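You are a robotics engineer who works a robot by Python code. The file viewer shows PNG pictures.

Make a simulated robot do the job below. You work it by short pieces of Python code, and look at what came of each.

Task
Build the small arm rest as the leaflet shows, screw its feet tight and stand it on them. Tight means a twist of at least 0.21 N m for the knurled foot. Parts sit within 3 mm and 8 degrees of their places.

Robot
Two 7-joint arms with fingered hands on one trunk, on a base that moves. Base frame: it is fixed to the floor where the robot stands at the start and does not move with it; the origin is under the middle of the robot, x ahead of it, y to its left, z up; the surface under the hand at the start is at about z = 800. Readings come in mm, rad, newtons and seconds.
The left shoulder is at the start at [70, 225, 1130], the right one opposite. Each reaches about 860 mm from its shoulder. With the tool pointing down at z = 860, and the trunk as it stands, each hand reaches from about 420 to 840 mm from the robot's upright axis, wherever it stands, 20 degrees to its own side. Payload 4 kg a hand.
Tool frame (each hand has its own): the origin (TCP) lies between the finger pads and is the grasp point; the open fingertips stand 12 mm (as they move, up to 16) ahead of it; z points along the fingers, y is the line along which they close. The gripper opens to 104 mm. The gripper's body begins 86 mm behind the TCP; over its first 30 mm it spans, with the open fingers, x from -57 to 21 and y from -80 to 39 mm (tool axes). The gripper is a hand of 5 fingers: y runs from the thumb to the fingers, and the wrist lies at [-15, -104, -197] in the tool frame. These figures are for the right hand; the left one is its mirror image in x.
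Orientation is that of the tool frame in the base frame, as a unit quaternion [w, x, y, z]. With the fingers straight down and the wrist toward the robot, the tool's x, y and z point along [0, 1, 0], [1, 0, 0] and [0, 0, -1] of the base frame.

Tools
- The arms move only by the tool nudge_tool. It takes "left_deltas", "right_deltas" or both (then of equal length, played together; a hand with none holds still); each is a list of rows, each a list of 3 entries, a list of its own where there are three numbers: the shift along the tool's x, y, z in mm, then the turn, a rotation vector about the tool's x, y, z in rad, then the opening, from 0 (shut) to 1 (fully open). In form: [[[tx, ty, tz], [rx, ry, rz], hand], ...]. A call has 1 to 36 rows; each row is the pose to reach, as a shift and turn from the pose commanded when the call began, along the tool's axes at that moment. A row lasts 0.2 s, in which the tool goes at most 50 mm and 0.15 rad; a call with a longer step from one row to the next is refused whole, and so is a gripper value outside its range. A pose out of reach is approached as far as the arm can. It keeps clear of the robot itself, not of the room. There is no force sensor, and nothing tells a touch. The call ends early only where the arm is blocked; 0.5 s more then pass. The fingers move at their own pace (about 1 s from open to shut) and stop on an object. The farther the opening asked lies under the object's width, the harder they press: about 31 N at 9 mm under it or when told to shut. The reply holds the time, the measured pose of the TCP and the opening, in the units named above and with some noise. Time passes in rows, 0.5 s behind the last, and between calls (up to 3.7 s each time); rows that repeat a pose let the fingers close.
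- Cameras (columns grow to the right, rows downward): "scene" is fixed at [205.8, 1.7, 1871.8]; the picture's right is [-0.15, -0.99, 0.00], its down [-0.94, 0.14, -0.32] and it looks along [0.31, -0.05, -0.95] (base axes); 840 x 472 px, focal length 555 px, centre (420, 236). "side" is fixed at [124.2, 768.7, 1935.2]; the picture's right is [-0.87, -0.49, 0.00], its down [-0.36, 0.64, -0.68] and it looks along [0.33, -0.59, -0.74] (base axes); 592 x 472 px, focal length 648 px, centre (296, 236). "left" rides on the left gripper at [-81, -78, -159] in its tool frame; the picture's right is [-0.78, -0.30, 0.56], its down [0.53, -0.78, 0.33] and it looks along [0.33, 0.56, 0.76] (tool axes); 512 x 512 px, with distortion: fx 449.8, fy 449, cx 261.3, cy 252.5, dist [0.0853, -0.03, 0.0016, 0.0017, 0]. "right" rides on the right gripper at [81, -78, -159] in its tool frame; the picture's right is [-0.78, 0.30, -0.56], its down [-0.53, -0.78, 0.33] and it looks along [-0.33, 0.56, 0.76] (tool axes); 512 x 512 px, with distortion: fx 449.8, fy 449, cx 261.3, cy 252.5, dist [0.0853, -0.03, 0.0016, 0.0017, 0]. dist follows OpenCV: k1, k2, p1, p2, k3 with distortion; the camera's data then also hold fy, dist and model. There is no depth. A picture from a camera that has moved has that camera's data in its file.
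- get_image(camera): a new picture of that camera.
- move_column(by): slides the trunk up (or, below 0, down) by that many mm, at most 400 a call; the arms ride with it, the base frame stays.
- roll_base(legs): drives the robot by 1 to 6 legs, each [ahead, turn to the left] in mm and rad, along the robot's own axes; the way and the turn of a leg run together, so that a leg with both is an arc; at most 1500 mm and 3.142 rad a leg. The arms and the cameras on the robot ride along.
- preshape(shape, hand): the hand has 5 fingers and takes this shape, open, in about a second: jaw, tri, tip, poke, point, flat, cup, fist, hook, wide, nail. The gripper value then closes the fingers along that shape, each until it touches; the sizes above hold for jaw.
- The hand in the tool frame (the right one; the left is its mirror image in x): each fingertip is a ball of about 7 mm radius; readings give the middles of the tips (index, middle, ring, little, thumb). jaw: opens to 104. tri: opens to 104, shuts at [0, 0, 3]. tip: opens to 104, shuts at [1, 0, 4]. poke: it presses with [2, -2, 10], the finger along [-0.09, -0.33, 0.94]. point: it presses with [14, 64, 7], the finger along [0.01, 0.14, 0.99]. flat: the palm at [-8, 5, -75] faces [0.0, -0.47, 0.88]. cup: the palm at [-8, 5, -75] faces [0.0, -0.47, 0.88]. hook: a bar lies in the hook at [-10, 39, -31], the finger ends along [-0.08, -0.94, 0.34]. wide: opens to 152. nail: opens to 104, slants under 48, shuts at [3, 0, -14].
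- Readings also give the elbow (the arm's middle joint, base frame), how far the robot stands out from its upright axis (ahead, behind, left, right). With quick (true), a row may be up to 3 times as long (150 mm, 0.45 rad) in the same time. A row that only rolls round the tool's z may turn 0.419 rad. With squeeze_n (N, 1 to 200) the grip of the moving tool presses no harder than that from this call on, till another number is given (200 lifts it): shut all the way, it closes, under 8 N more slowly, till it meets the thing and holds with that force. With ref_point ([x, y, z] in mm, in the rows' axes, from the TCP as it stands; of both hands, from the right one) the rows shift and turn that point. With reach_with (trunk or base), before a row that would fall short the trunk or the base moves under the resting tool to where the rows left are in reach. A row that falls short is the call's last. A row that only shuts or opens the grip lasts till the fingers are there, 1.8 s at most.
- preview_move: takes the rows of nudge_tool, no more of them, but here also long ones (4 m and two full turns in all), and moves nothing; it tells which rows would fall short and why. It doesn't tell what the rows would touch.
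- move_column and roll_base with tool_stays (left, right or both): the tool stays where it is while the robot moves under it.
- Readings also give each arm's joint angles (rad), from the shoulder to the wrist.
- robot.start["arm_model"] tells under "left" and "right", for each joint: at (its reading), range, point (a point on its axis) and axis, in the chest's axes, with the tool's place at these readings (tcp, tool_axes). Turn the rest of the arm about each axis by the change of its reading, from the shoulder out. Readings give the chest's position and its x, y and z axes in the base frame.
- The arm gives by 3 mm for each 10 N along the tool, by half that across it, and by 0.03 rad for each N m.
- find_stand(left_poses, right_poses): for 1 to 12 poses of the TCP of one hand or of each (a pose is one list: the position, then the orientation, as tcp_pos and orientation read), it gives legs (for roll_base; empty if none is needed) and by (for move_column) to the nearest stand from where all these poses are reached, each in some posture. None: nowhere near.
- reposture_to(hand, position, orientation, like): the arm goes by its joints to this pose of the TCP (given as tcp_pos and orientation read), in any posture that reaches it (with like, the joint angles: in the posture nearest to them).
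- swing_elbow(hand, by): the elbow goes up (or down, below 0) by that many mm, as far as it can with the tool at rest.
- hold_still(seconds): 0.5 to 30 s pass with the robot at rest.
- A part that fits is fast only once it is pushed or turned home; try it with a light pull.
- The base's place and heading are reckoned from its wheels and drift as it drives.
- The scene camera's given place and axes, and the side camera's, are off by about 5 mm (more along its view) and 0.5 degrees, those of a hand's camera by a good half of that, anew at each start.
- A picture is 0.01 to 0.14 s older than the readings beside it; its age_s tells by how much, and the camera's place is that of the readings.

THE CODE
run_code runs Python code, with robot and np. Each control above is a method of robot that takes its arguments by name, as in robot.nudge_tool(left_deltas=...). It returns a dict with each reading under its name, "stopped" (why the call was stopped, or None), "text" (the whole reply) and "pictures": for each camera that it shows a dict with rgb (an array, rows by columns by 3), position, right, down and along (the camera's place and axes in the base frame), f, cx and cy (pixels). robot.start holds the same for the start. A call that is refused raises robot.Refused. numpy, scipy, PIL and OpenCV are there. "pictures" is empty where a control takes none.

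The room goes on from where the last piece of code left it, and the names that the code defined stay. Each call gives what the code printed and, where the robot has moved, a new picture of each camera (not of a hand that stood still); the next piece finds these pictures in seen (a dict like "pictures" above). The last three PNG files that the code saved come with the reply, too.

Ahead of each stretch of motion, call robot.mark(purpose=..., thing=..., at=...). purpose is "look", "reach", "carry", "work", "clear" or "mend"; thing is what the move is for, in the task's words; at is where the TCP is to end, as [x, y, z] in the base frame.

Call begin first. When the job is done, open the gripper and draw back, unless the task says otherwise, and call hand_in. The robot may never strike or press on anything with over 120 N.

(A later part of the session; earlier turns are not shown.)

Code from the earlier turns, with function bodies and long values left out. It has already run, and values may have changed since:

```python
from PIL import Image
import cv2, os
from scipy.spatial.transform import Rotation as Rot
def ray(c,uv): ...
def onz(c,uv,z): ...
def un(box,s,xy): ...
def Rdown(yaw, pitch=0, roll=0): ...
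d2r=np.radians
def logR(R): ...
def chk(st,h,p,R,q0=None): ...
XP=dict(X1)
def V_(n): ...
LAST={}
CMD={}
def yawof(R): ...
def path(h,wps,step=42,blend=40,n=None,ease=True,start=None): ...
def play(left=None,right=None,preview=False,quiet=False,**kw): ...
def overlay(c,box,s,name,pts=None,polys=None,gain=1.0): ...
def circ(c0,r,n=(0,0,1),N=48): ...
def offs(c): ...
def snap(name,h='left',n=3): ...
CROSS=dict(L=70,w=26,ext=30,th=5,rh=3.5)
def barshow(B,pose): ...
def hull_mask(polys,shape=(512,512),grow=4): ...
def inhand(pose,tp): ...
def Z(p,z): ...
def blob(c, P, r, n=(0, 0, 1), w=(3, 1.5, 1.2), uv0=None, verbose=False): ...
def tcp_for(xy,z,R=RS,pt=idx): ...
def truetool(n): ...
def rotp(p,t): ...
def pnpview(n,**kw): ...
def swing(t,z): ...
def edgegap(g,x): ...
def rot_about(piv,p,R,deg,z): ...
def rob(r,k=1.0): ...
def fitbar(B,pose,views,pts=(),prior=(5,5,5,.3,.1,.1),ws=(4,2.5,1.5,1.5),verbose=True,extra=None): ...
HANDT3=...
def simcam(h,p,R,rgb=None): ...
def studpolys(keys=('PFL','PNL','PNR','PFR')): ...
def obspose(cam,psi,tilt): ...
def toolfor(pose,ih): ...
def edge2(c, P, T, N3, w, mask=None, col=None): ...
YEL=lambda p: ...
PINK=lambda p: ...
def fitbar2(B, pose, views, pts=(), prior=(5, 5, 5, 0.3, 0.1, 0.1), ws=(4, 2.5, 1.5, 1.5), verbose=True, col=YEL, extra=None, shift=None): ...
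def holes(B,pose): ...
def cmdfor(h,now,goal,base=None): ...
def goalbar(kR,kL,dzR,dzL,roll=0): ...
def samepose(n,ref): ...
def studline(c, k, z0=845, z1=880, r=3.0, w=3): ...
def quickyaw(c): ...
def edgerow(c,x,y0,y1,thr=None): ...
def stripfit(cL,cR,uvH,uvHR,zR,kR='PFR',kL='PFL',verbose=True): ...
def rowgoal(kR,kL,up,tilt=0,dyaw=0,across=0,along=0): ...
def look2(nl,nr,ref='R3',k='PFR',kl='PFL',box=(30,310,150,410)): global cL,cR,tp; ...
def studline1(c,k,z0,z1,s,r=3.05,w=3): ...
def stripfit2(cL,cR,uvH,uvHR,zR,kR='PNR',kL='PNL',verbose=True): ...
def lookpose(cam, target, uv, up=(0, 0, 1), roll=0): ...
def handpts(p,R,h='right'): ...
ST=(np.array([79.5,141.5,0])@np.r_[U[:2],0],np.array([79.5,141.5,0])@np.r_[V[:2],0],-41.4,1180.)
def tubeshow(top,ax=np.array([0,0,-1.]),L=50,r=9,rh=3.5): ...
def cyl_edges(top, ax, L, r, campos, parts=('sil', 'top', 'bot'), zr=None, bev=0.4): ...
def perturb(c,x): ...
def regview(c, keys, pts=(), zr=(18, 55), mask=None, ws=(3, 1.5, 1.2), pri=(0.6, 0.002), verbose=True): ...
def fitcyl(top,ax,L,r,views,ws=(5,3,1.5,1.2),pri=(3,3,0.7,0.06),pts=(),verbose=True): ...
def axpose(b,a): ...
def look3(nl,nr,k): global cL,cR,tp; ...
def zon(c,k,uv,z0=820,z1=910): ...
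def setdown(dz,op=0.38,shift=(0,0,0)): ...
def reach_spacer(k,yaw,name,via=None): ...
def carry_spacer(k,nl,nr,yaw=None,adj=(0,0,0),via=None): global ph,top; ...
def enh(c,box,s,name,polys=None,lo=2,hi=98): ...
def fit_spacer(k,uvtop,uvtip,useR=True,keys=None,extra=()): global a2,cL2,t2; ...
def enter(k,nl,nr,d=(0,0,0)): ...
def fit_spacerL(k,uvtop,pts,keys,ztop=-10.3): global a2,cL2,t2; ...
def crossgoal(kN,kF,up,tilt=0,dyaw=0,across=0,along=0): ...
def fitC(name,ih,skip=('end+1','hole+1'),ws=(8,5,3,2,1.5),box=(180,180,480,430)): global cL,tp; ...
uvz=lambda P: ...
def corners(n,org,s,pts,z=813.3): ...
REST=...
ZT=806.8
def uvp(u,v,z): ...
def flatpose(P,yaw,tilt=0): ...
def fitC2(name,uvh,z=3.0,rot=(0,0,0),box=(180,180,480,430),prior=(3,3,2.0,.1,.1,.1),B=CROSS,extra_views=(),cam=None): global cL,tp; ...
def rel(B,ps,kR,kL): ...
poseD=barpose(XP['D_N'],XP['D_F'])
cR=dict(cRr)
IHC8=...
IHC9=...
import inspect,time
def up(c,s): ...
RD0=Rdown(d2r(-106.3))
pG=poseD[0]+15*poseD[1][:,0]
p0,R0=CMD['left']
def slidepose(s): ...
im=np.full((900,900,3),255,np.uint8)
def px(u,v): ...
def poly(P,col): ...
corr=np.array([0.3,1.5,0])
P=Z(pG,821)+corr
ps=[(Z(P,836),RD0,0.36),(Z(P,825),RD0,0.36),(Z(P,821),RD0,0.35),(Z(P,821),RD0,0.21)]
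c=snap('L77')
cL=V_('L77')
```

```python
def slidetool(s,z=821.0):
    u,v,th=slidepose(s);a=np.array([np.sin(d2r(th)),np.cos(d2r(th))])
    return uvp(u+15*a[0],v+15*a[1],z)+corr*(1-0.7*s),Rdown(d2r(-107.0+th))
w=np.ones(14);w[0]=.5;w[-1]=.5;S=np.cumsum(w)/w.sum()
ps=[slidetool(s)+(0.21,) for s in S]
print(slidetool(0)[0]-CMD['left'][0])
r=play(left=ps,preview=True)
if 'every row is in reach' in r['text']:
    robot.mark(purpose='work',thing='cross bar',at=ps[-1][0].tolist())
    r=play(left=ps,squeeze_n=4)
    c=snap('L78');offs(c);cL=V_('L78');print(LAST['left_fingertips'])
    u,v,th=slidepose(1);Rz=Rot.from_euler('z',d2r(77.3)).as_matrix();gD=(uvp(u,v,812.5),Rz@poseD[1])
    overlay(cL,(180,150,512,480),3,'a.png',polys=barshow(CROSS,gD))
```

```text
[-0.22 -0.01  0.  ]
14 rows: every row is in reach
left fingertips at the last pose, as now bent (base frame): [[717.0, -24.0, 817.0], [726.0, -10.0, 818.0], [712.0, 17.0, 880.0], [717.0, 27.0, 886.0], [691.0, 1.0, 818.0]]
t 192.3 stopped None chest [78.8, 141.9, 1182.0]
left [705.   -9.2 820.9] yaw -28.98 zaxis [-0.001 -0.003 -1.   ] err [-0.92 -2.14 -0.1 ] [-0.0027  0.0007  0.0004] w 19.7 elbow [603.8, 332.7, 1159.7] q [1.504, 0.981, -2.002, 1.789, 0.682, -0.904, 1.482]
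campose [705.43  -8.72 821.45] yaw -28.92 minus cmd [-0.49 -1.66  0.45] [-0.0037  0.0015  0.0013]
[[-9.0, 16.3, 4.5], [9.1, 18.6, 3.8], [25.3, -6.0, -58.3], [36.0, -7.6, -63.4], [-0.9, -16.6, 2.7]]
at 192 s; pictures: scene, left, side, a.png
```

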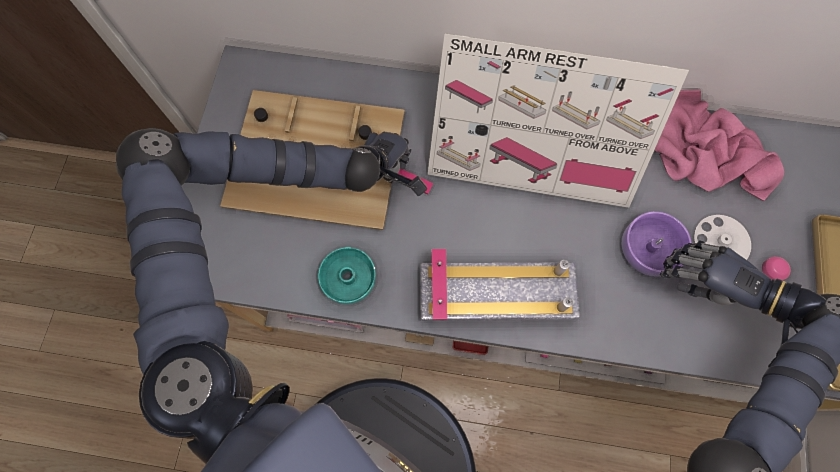

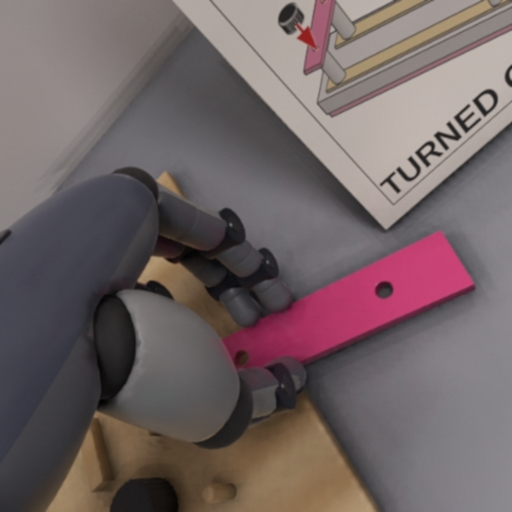

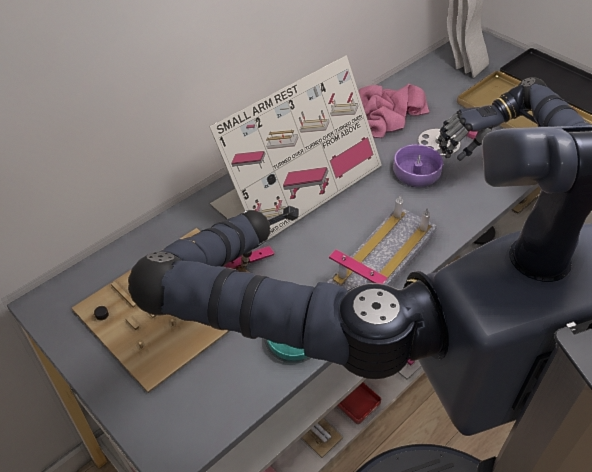

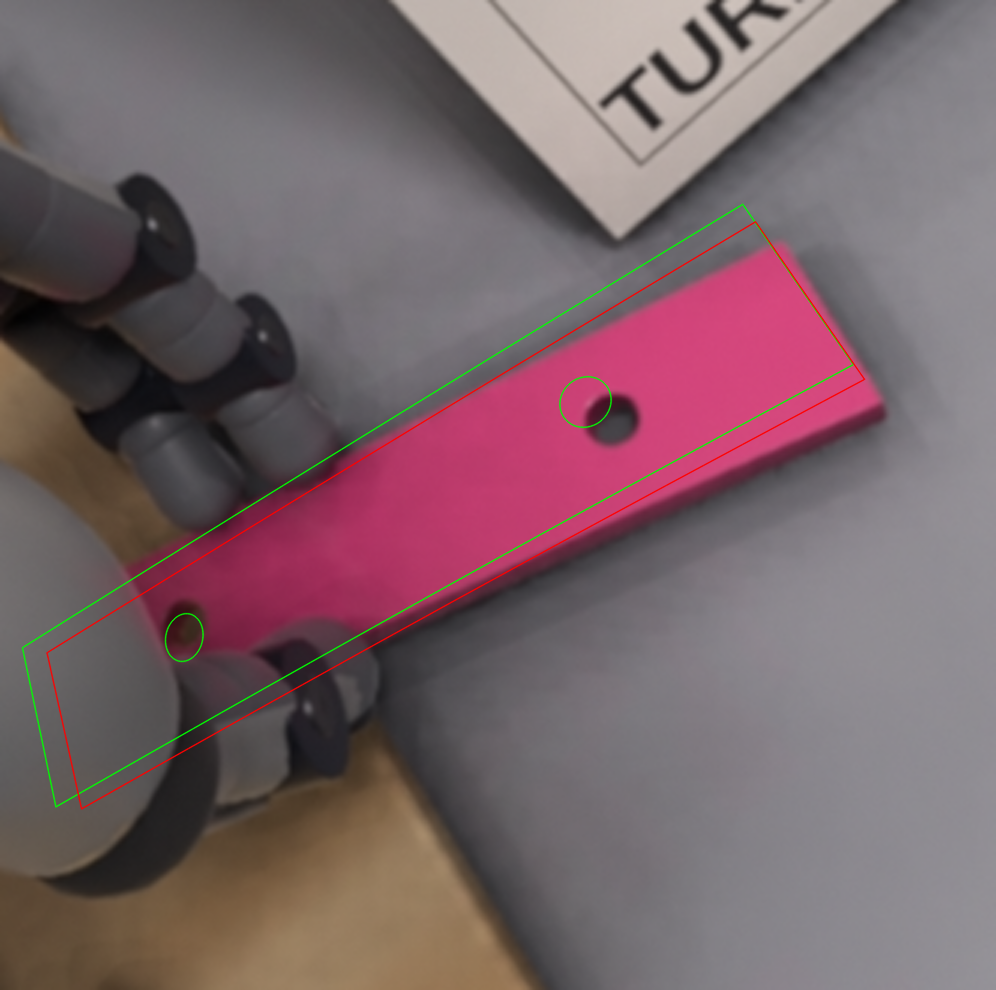

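```python
tp=truetool('L78')
uvN,_=blob(cL,onz(cL,(384,290),809),3.5);uvF,_=blob(cL,onz(cL,(241.5,358),813),3.5);print(uvN,uvF)
pD2=fitbar2(CROSS,(uvp(183,672,810.5),Rdown(d2r(-32),0,d2r(5))),[(cL,HANDT3,('end+1','hole'),0.25)],pts=[(cL,[-35,0,0],uvN,0.25),(cL,[35,0,0],uvF,1.0)],prior=(5,5,3,.1,.1,.1),col=PINK,ws=(8,5,3,2,1.5))
print(uvz(pD2[0]),yawof(pD2[1]),uvz(pD2[1][:,2]*100));inhand(pD2,tp)
print([uvz(pD2[0]+pD2[1]@[x,y,6]) for x in(-65,65) for y in(-13,13)])
overlay(cL,(180,150,512,480),3,'a.png',polys=barshow(CROSS,pD2))
```

```text
[384.01 290.  ] [241.55 357.53]
   left side-1 24 out 0.03 sd 0.07;   left side+1 21 out 0.01 sd 0.06;   left end-1 15 out 0.00 sd 0.04;
    pt left [-35, 0, 0] [-0.09 -0.12]
    pt left [35, 0, 0] [ 0.76 -1.11]
    moved [ 1.17  0.85 -0.5 ] [-2.44  0.53 -0.63] sd [0.04 0.16 0.46] [0.81 0.47 0.17] view shift [] []
[183.8 673.  811.1] -31.59956951099016 [  8.2   6.6 -99.4]
in hand [-15.    -0.9   10.41] deg [-2.58  5.69  2.56]
[array([124.9, 644.8, 798.3]), array([118.4, 669.9, 799.5]), array([250.3, 676.8, 810.8]), array([243.7, 701.9, 811.9])]
at 192 s; pictures: a.png
```

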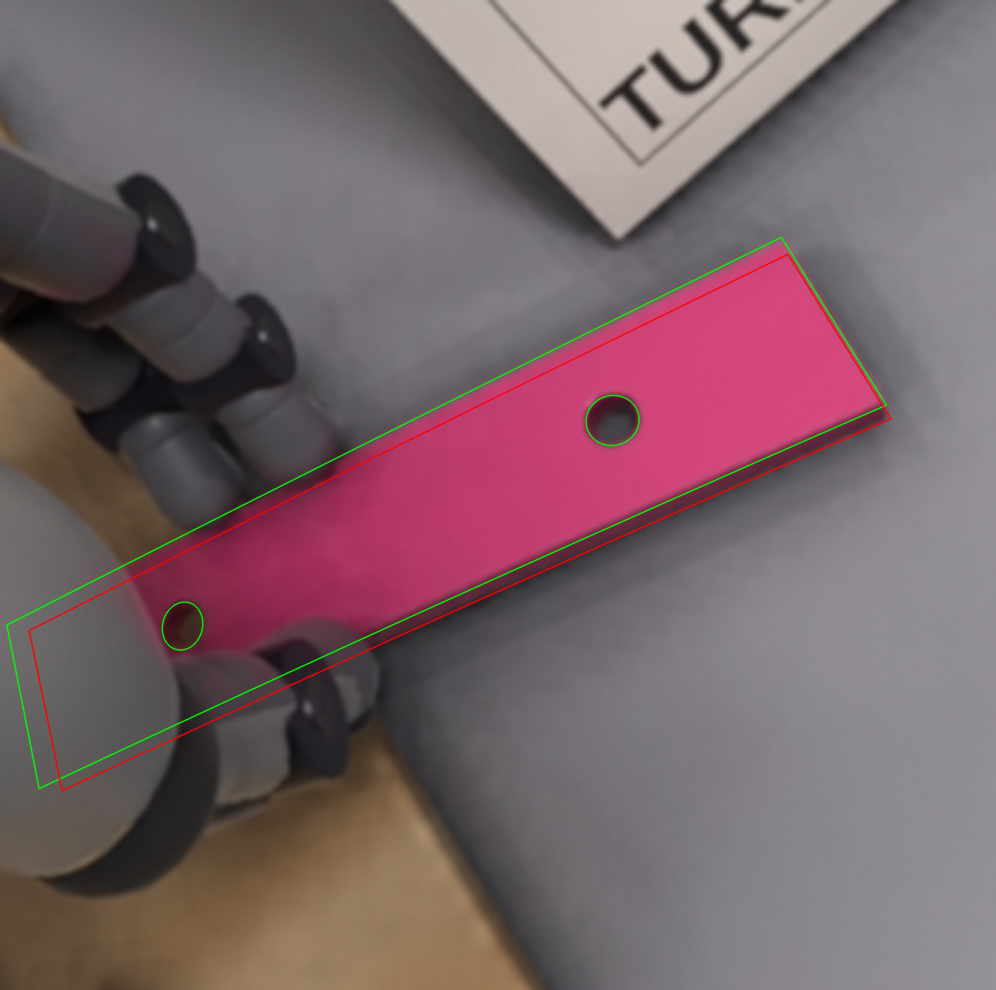

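```python
err=tp[0]-CMD['left'][0];print(err)
Rg=Rdown(d2r(-31.6),0,d2r(5.4));Pg=pD2[0]-0.3*pD2[1][:,0]+0.5*pD2[1][:,1]-Z(err,0)
p0,R0=CMD['left']
def alongz(P,R,z): return P+R[:,2]*(z-P[2])/R[2,2]
Pg=Z(Pg,811.1)
ps=[(p0,R0,0.38),(alongz(Pg,Rg,821),Rg,0.38),(alongz(Pg,Rg,814.5),Rg,0.38),(Z(Pg,810.7),Rg,0.38)]
robot.mark(purpose='reach',thing='cross bar',at=Z(Pg,813).tolist())
r=play(left=ps,squeeze_n=10)
c=snap('L79');offs(c);cL=V_('L79');print(LAST['left_fingertips']);tp=truetool('L79')
uvN,_=blob(cL,pD2[0]-35*pD2[1][:,0],3.5)
pD3=fitbar2(CROSS,pD2,[(cL,HANDT3,('end+1','hole'),0.25)],pts=[(cL,[-35,0,0],uvN,0.25)],prior=(3,3,1,.03,.03,.05),col=PINK,ws=(5,3,2,1.5))
print(uvz(pD3[0]),yawof(pD3[1]));inhand(pD3,tp)
overlay(cL,(180,150,512,480),3,'a.png',polys=barshow(CROSS,pD3))
```

```text
[-0.49 -1.66  0.45]
t 194.4 stopped None chest [78.5, 141.5, 1182.1]
left [697.9 -21.2 813.2] yaw -31.49 zaxis [ 0.053  0.08  -0.995] err [-0.23 -0.89  2.5 ] [ 0.0001 -0.0043  0.002 ] w 39.4 elbow [606.1, 304.0, 1153.7] q [1.491, 0.894, -2.009, 1.766, 0.653, -0.988, 1.461]
campose [698.18 -22.74 813.3 ] yaw -31.53 minus cmd [ 0.05 -2.43  2.6 ] [-0.0006 -0.0048  0.0013]
[[-9.2, 26.2, 4.2], [8.9, 26.4, 4.0], [25.0, -7.0, -56.7], [36.2, -9.2, -61.9], [0.3, -28.2, 3.6]]
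   left side-1 19 out 0.08 sd 0.12;   left side+1 14 out 0.01 sd 0.05;   left end-1 15 out -0.08 sd 0.13;
    pt left [-35, 0, 0] [ 0.3  -0.59]
    moved [0.71 1.34 0.77] [-1.22 -0.53  0.03] sd [0.06 0.22 0.58] [0.72 0.57 0.23] view shift [] []
[184.2 674.5 810.5] -31.737781020340922
in hand [ 1.17 -0.    2.97] deg [-3.44 -0.52 -0.11]
at 194 s; pictures: scene, left, side, a.png
```

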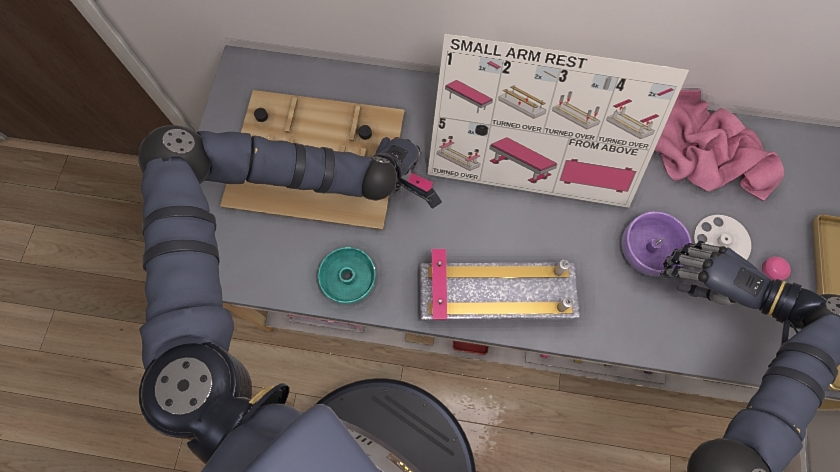

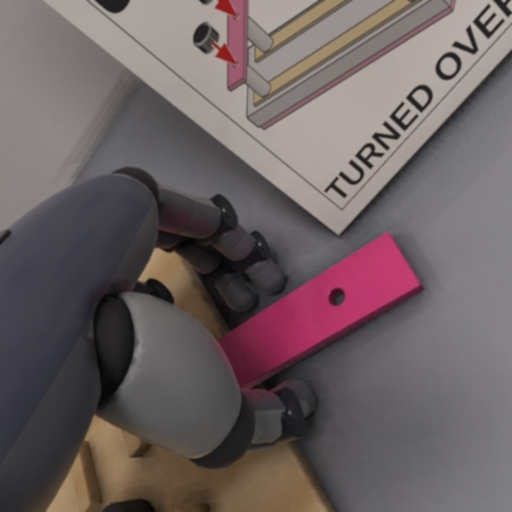

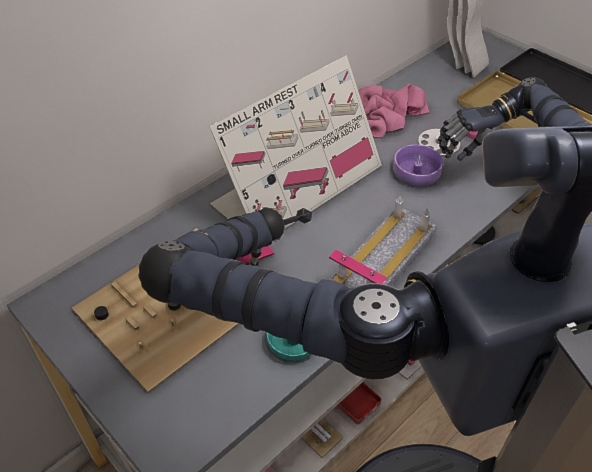

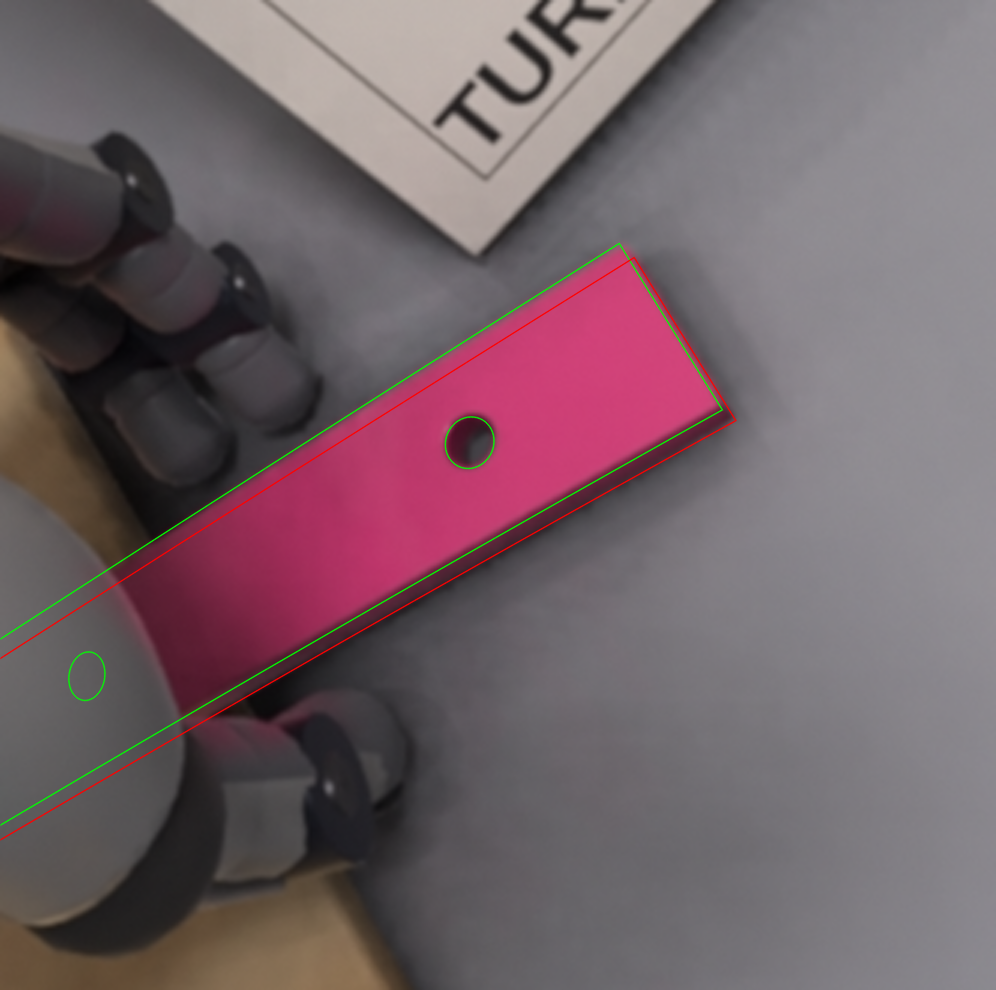

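```python
p0,R0=CMD['left']
ps=[(p0,R0,0.0),(p0,R0,0.0),(p0+[0,0,4],R0,0.0),(p0+[0,0,12],R0,0.0),(p0+[0,0,22],R0,0.0)]
robot.mark(purpose='carry',thing='cross bar',at=((XP['PNR_top']+XP['PFR_top'])/2+[0,0,-5]).tolist())
r=play(left=ps,squeeze_n=10)
c=snap('L80');offs(c);print(LAST['left_fingertips'])
pD4,IHD4=fitC2('L80',(338,296),z=3.0)
```

```text
t 196.5 stopped None chest [79.2, 141.7, 1182.0]
left [697.2 -19.9 832.4] yaw -31.63 zaxis [ 0.048  0.082 -0.995] err [-0.93  0.41 -0.3 ] [ 0.0017  0.0012 -0.0005] w 22.4 elbow [609.2, 309.5, 1163.9] q [1.527, 0.92, -1.993, 1.803, 0.698, -1.018, 1.421]
campose [697.71 -20.15 832.6 ] yaw -31.60 minus cmd [-0.42  0.16 -0.1 ] [ 0.0027  0.     -0.0001]
[[-8.8, 16.5, 4.0], [8.8, 16.9, 2.6], [25.2, -7.3, -60.5], [35.6, -7.7, -65.8], [0.1, -20.1, 2.6]]
Traceback (most recent call last):
  File "code162", line 6, in <module>
    pD4,IHD4=fitC2('L80',(338,296),z=3.0)
             ~~~~~^^^^^^^^^^^^^^^^^^^^^^^
  File "code142", line 7, in fitC2
    ps=fitbar2(B,g,[(cL,HANDT3,('end+1','hole'),0.25)]+list(extra_views),pts=[(cL,[-35,0,0],uv,0.25)],prior=prior,col=PINK,ws=(5,3,2,1.5));ih=inhand(ps,tp)
  File "code78", line 36, in fitbar2
    s=least_squares(res,x,x_scale=np.r_[1,1,1,.05,.01,.01,[1]*(3*nv)]);x=s.x
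  File "code78", line 33, in res
    r+=[(proj(c,p+R@np.array(q)+D(x,c))[0]-uv)/sg for c,q,uv,sg in pts]
         ~~~~~~~~~~~~~~~~~~~~~~~~~~~~~~~~~^~~
TypeError: unsupported operand type(s) for -: 'float' and 'NoneType'
at 197 s; pictures: scene, left, side
```

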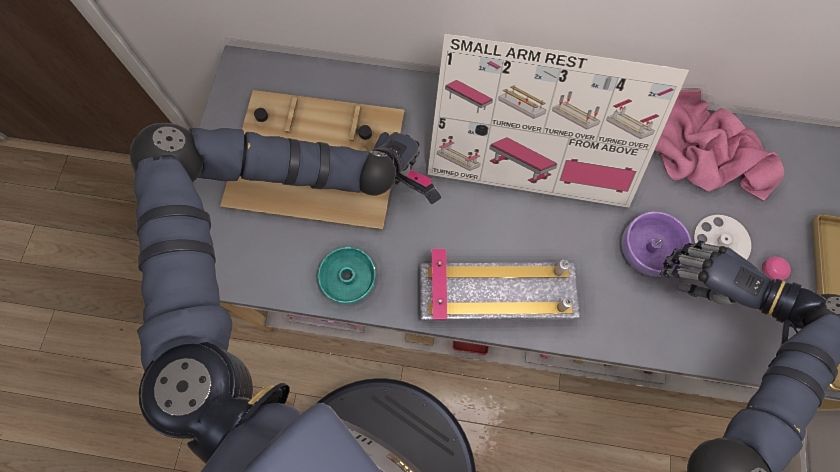

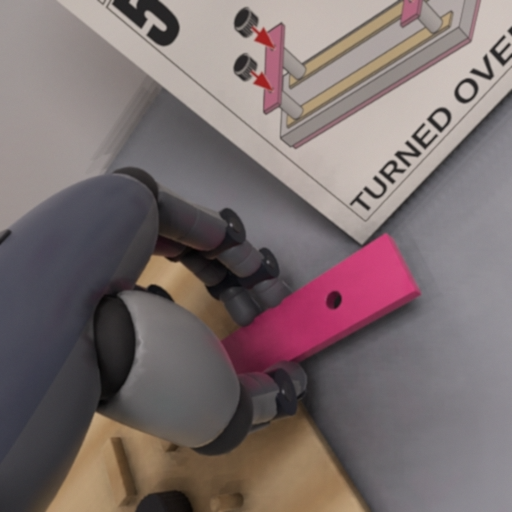

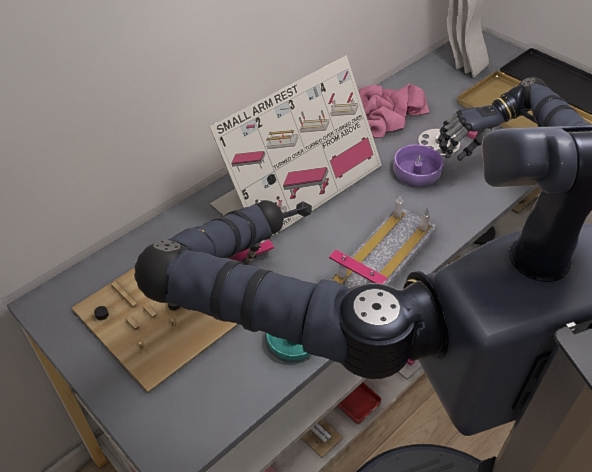

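```python
pD4,IHD4=fitC2('L80',(334,299.5),z=3.0,rot=(8,0,0),prior=(3,3,2,.2,.1,.1))
print(IHC8[0],np.degrees(logR(IHC8[1])),IHC9[0],np.degrees(logR(IHC9[1])))
```

```text
left side-1 18 out 0.01 sd 0.02;   left side+1 14 out 0.00 sd 0.09;   left end-1 15 out -0.01 sd 0.09;
    pt left [-35, 0, 0] [0.06 0.  ]
    moved [-1.8  -0.9  -0.22] [-7.89 -8.08  3.94] sd [0.09 0.31 0.53] [0.6  0.47 0.24] view shift [] []
in hand [ 0.76 -0.83  2.66] deg [ 0.1  -8.33  3.37]
[ 0.79 -0.83  2.61] [-1.54 -0.27  1.16] [ 0.86 -0.91  2.26] [-0.79 -2.52  0.73]
at 197 s; pictures: a.png
```

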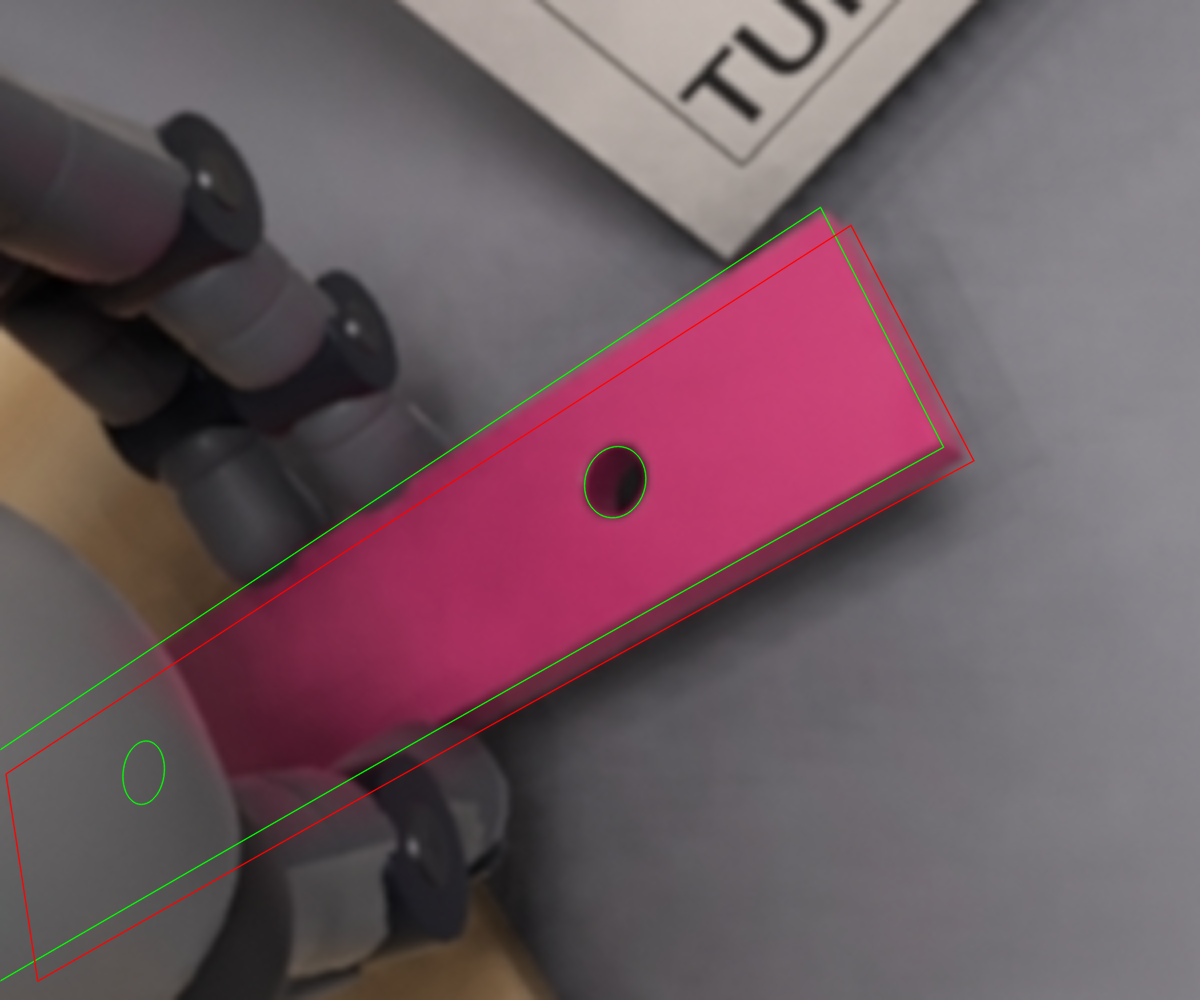

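```python
c=snap('L81');pD5,IHD5=fitC2('L81',(334,299.5),z=3.0,rot=(0,-8,3),prior=(3,3,2,.1,.1,.1))
hov=rowgoal('PNR','PFR',25);print(hov[0],yawof(hov[1]))
ph,Rh=toolfor(hov,IHD5);print(ph,yawof(Rh),Rh[:,2])
p0,R0=CMD['left']
def slerp(Ra,Rb,t): return Ra@Rot.from_rotvec(logR(Ra.T@Rb)*t).as_matrix()
wps=[(uvp(180,640,880),slerp(R0,Rh,0.15),0.0),(uvp(60,540,945),slerp(R0,Rh,0.6),0.0),(ph+[10,25,14],Rh,0.0),(ph,Rh,0.0)]
ps=path('left',wps,step=34,blend=40)
r=play(left=ps,preview=True)
q=np.array(LAST['left_joint angles'])
for p,R,o in ps:
    e,q,mg,el=chk(ST,'left',p,R,q);print(uvz(p),round(yawof(R)),np.round(e,1),np.round(mg,2).min(),np.argmin(mg))
```

```text
left side-1 18 out 0.01 sd 0.09;   left side+1 14 out 0.00 sd 0.09;   left end-1 15 out -0.02 sd 0.05;
    pt left [-35, 0, 0] [-0.   -0.25]
    moved [-0.01 -0.24 -0.19] [-0.02 -0.5   0.48] sd [0.12 0.23 0.56] [0.6  0.47 0.21] view shift [] []
in hand [ 0.75 -0.68  2.91] deg [-0.04 -8.5   3.47]
[ 411.79 -288.06  924.27] -97.56696468049462
[ 410.57 -288.65  927.04] -94.10293196303864 [ 0.15 -0.01 -0.99]
15 rows: every row is in reach
left fingertips at the last pose, as now bent (base frame): [[401.0, -305.0, 922.0], [419.0, -307.0, 925.0], [427.0, -283.0, 990.0], [437.0, -283.0, 998.0], [412.0, -269.0, 924.0]]
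[183.5 663.  847.4] -35 0.0 0.65 3
[177.6 643.6 872.6] -40 0.0 0.55 3
[160.  623.5 890.3] -46 0.0 0.49 3
[137.  604.1 903.3] -51 0.0 0.44 3
[113.8 584.7 915.9] -56 0.0 0.41 3
[ 90.5 565.3 928.5] -62 0.0 0.38 3
[ 65.4 547.2 939. ] -67 0.0 0.38 3
[ 36.4 532.9 943.9] -72 0.0 0.4 3
[  5.4 522.4 943.9] -76 0.0 0.45 3
[-25.8 512.4 943.2] -80 0.0 0.51 3
[-57.  502.4 942.5] -85 0.0 0.58 3
[-88.2 492.3 941.9] -89 0.0 0.66 3
[-119.5  482.9  940. ] -93 0.0 0.72 1
[-144.1  478.   933.1] -94 0.0 0.64 1
[-155.7  477.1  927. ] -94 0.0 0.61 1
at 197 s; pictures: scene, side, a.png
```

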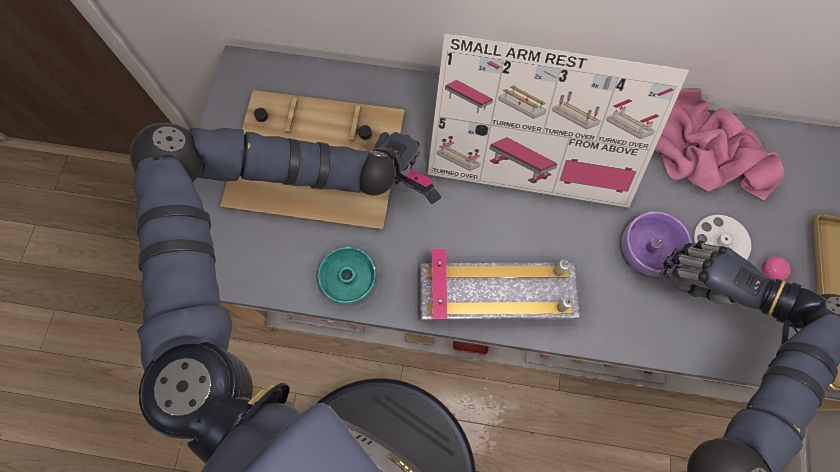

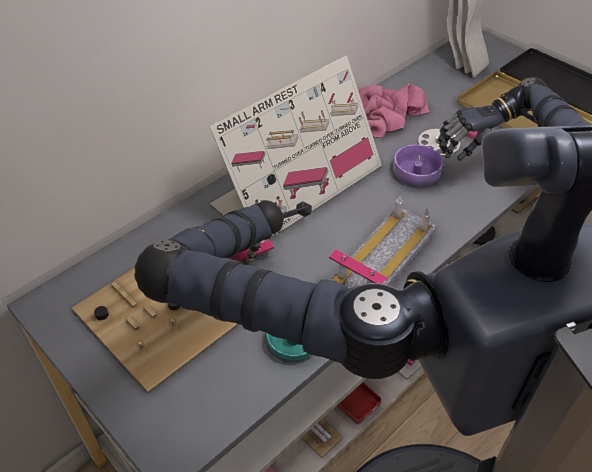

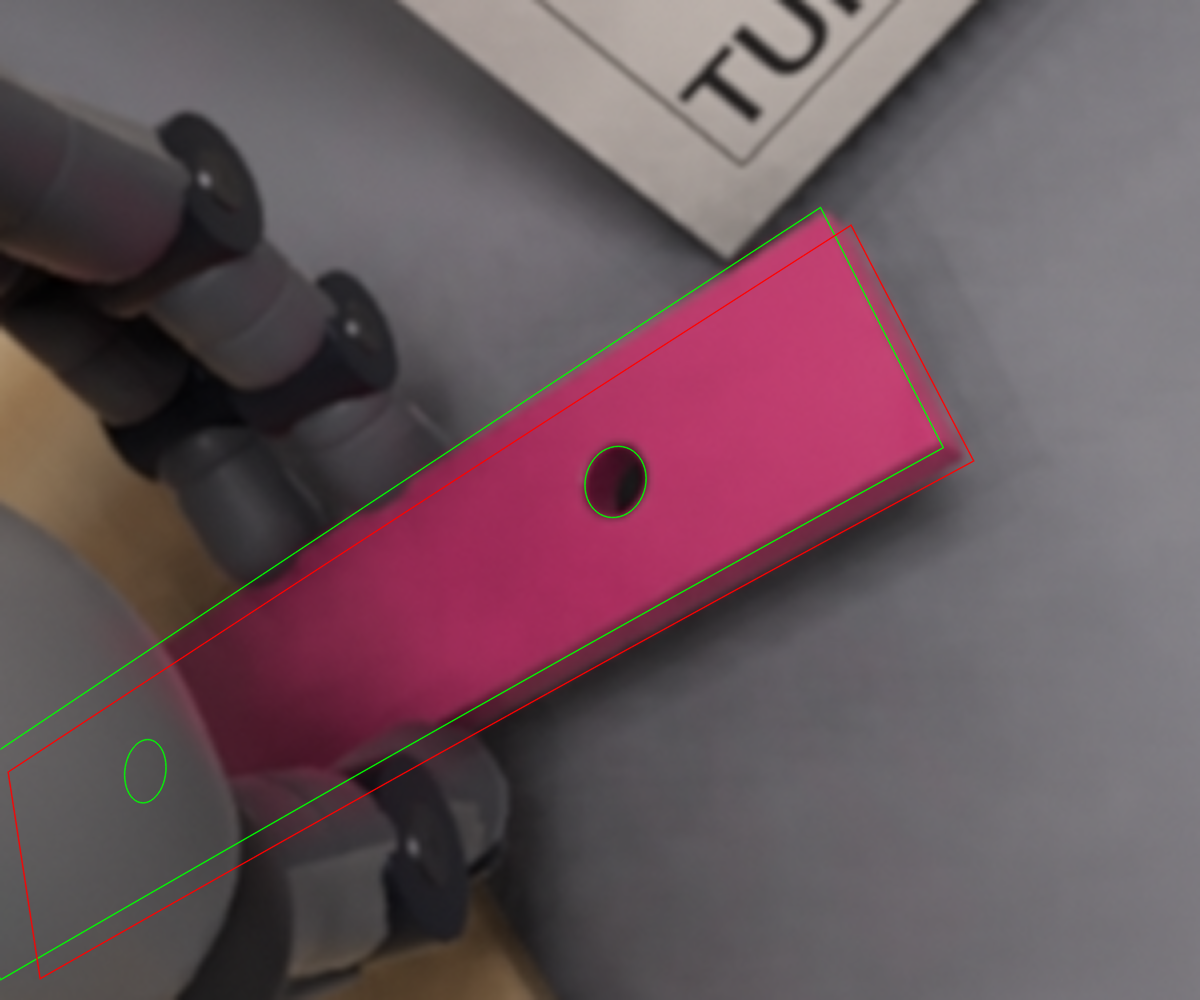

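```python
r=play(left=ps,squeeze_n=10)
look3('L82','R29',None)
g=(tp[0]+tp[1]@IHD5[0],tp[1]@IHD5[1])
stud=[(circ(XP[k+'_top'],2.0),(0,255,255)) for k in('PNR','PFR')]
overlay(cL,(180,150,512,480),3,'a.png',polys=barshow(CROSS,g)+stud)
overlay(cR,(0,0,300,300),3,'b.png',polys=barshow(CROSS,g)+stud)
```

```text
t 200.0 stopped None chest [79.1, 141.6, 1182.0]
left [ 409.  -290.2  927. ] yaw -94.38 zaxis [ 0.145 -0.014 -0.989] err [-1.57 -1.55 -0.04] [ 0.0015  0.0024 -0.0048] w 21.6 elbow [551.4, 75.4, 1209.0] q [1.681, 0.169, -1.876, 1.632, 1.094, -0.826, 0.754]
campose [ 409.02 -290.25  927.41] yaw -94.44 minus cmd [-1.55 -1.61  0.37] [ 0.      0.0003 -0.0058]
[[-9.0, 16.2, 5.7], [8.8, 16.9, 2.6], [-0.5, -20.1, 3.1]]
at 200 s; pictures: scene, left, side, a.png, b.png
```

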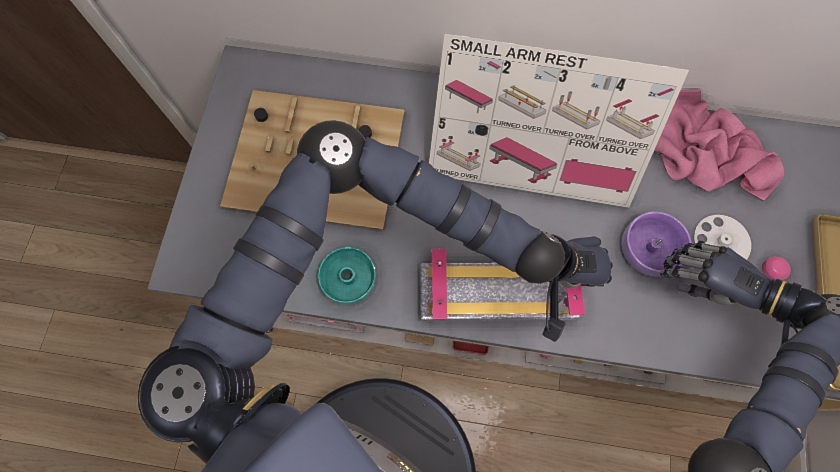

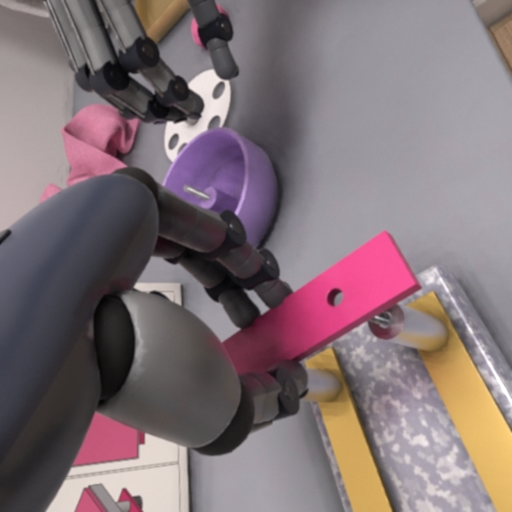

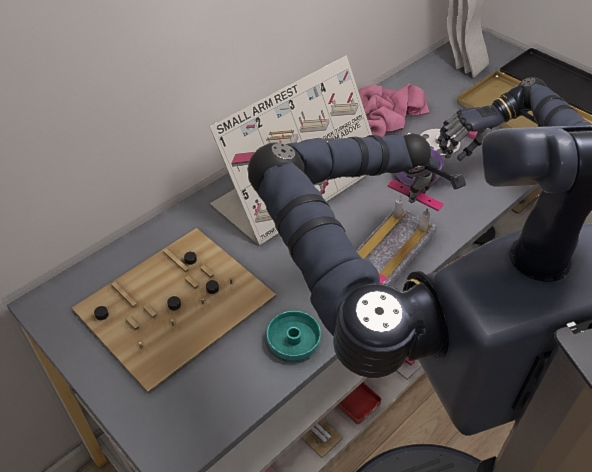

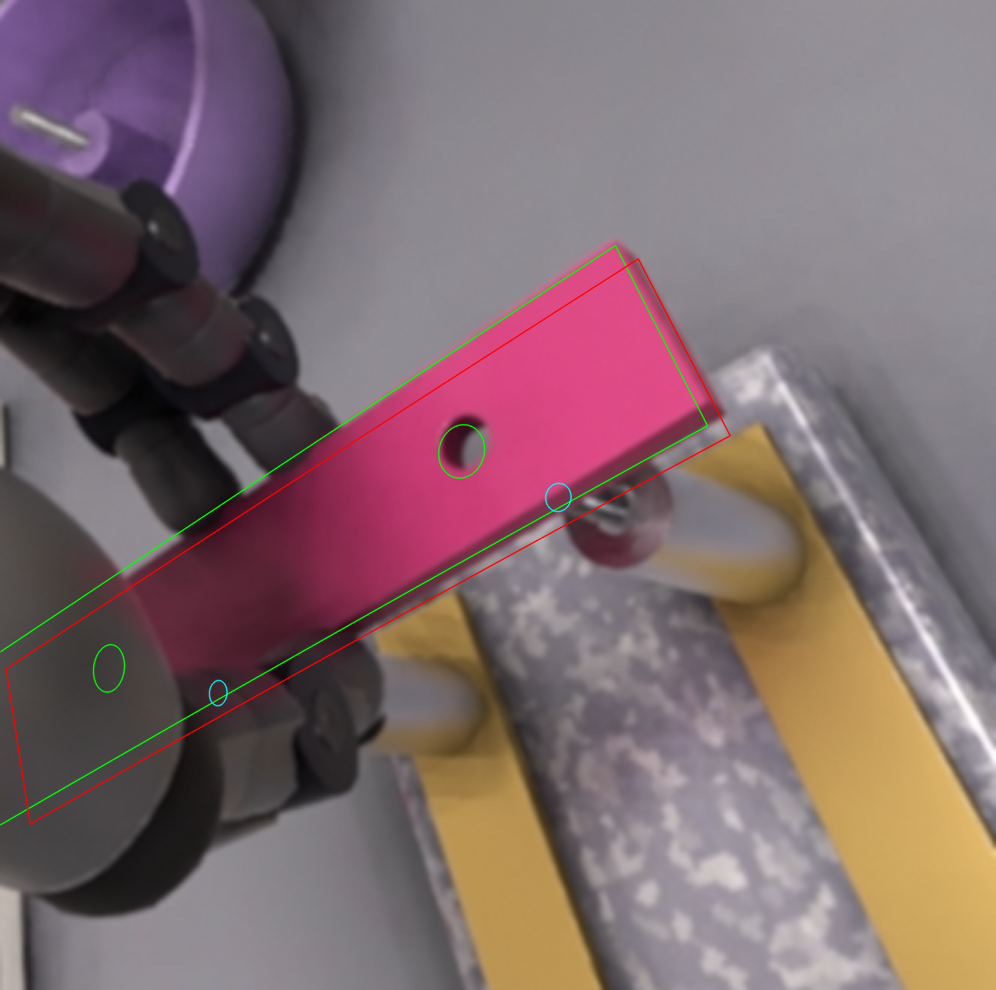

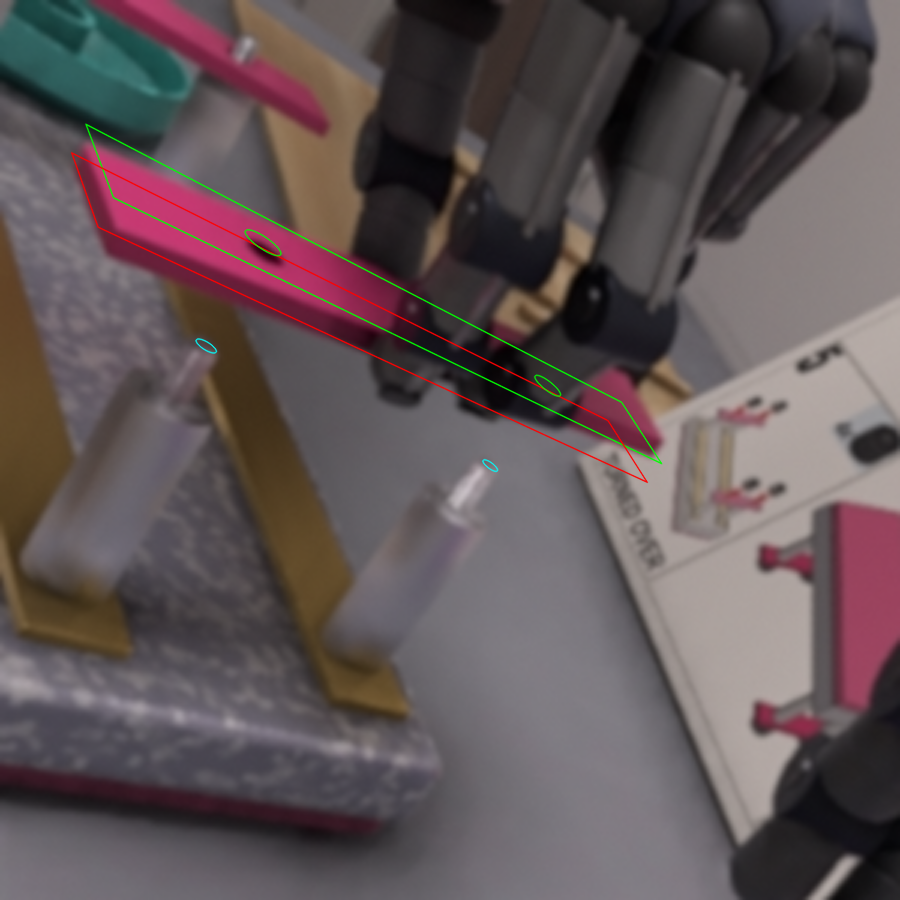

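```python
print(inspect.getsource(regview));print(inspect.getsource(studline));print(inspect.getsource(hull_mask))
HR=np.zeros((512,512),bool);cv2m=np.zeros((512,512),np.uint8)
cv2.fillPoly(cv2m,[np.array([(112,0),(300,0),(300,80),(235,105),(196,128),(188,148),(120,140),(121,112),(116,90)],np.int32)],1);HR=cv2m>0
print(type(HANDT3),getattr(HANDT3,'shape',None))
overlay(cR,(10,30,240,200),5,'b.png',gain=1.4)
```

```text
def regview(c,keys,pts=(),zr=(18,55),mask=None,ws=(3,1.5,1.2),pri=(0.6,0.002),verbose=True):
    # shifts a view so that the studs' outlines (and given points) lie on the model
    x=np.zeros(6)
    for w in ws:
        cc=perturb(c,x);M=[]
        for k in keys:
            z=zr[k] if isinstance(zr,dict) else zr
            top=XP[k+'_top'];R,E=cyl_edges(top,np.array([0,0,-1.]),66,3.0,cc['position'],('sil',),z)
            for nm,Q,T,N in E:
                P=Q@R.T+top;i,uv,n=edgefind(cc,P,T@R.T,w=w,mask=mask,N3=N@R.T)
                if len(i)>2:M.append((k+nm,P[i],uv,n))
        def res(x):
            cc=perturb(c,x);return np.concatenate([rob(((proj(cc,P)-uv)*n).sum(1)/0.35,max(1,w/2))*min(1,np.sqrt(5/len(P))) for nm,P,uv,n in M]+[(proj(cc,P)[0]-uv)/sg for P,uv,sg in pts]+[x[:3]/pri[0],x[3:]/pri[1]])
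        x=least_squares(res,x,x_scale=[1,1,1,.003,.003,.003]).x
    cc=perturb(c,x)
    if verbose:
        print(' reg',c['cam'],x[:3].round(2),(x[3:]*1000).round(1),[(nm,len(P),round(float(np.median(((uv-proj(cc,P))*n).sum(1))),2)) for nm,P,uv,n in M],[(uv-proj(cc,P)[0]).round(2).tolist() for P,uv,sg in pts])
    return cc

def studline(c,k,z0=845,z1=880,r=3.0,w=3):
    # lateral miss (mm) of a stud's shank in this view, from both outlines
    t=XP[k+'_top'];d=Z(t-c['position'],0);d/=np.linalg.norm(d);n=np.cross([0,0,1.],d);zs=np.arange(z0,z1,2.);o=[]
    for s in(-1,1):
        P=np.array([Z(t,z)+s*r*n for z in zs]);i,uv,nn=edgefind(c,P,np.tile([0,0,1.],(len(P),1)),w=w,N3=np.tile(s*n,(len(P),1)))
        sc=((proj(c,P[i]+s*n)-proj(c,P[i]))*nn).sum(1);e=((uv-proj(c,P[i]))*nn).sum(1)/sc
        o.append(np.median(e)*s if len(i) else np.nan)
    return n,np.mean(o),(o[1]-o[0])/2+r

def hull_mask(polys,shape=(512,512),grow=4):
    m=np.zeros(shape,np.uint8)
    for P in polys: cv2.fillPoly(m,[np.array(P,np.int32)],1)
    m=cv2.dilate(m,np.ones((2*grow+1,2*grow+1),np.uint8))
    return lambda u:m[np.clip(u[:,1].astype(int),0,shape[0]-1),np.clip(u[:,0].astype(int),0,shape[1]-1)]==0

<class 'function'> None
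at 200 s; pictures: b.png
```

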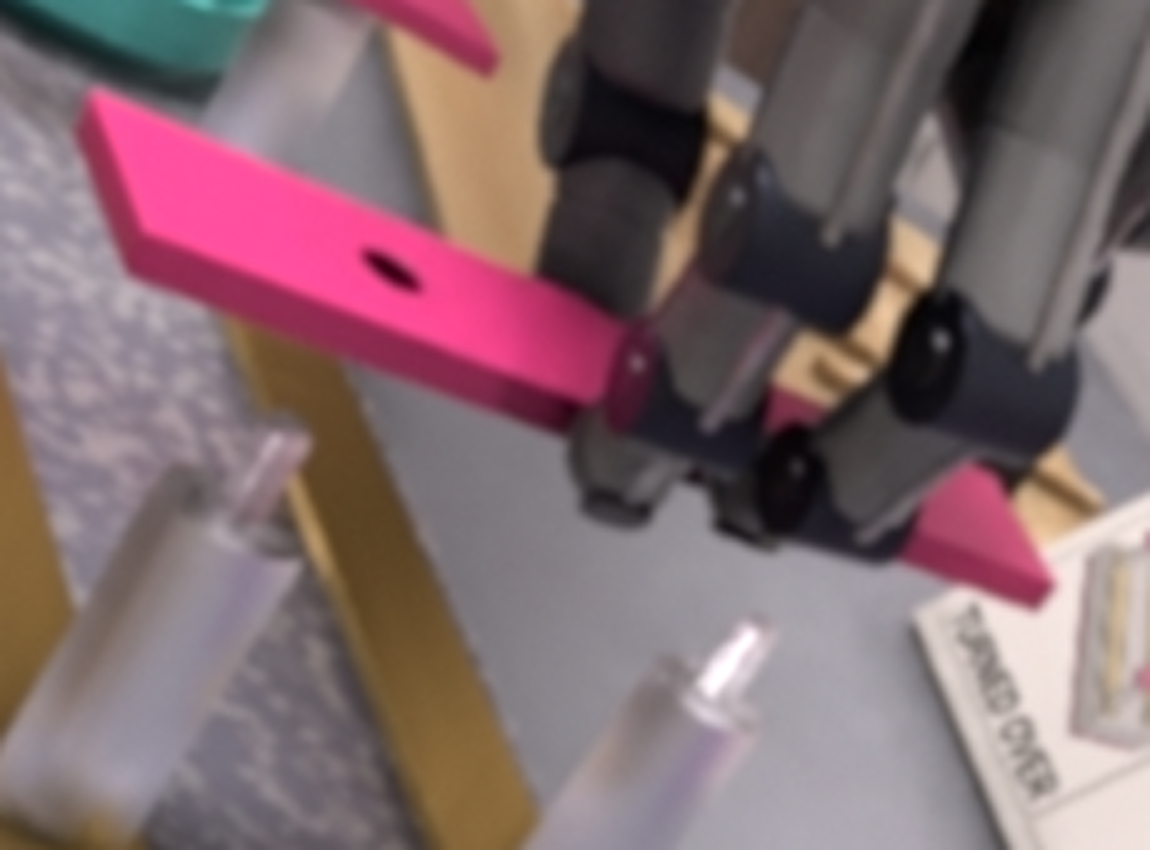

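```python
def maskpx(org,s,P,grow=2): return hull_mask([[un(org,s,p) for p in Q] for Q in P],grow=grow)
def fitD(nl,ih,polyR,uvh=None,uvr=None,shift=0.6,show=True):
    global IHD
    g=(tp[0]+tp[1]@ih[0],tp[1]@ih[1]);n=g[1][:,2];h=g[0]-35*g[1][:,0]
    if uvh is not None:
        o,d=ray(cL,uvh);h=o+d*((h-o)@n)/(d@n)
    uv,q=blob(cL,h,3.5,n=-n);g=(h+35*g[1][:,0],g[1])
    pts=[(cL,[-35,0,0],uv,0.25)]
    if uvr is not None: pts.append((cR,[-35,0,0],np.array(uvr,float),0.4))
    ps=fitbar2(CROSS,g,[(cR,polyR,('hole',),0.3),(cL,HANDT3,('end+1','hole'),0.25)],pts=pts,prior=(3,3,3,.1,.1,.1),col=PINK,ws=(5,3,2,1.5),shift=shift)
    sh=fitbar2.shift if shift else np.zeros(3)
    IHD=inhand((ps[0]+sh,ps[1]),tp);rel(CROSS,ps,'PNR','PFR');rel(CROSS,(ps[0]+sh,ps[1]),'PNR','PFR')
    if show:
        stud=[(circ(XP[k+'_top'],2.0),(0,255,255)) for k in('PNR','PFR')]
        overlay(cL,(180,150,512,480),3,'a.png',polys=barshow(CROSS,(ps[0]+sh,ps[1]))+stud);overlay(cR,(10,30,240,200),5,'b.png',polys=barshow(CROSS,ps)+stud,gain=1.4)
    return ps
mR=maskpx((10,30),5,[[(530,290),(540,0),(1150,0),(1150,280),(1030,490),(965,455),(890,565),(590,535),(560,440),(610,390),(630,330)]])
ih=(IHD5[0],Rot.from_rotvec(d2r(np.array([-3,-3,3.]))).as_matrix())
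pD6=fitD('L82',ih,mR,uvh=(335,297),uvr=un((10,30),5,(391,271)))
```

```text
right side-1 17 out 0.10 sd 0.12;   right side+1 24 out 0.49 sd 0.61;   right end-1 15 out -0.03 sd 0.08;   right end+1 13 out -0.07 sd 0.10;   left side-1 18 out 0.05 sd 0.22;   left side+1 14 out 0.10 sd 0.05;   left end-1 1 out -1.22 sd 0.00;
    pt left [-35, 0, 0] [0.45 0.43]
    pt right [-35, 0, 0] [-0.34  0.61]
    moved [ 0.02 -2.7  -1.26] [ 6.51 -2.42 -2.77] sd [0.15 0.41 0.13] [0.29 0.07 0.1 ] view shift [-1.13  0.45  0.38] [0.28 0.39 0.38]
in hand [ 0.19 -1.45  1.14] deg [ 3.64 -5.31  0.47]
across,along,up  PFR [-0.36 -1.13 28.58] PNR [ 3.11 -0.85 24.72] roll 3.45
across,along,up  PFR [-0.66 -2.31 28.96] PNR [ 2.81 -2.03 25.11] roll 3.45
at 200 s; pictures: a.png, b.png
```

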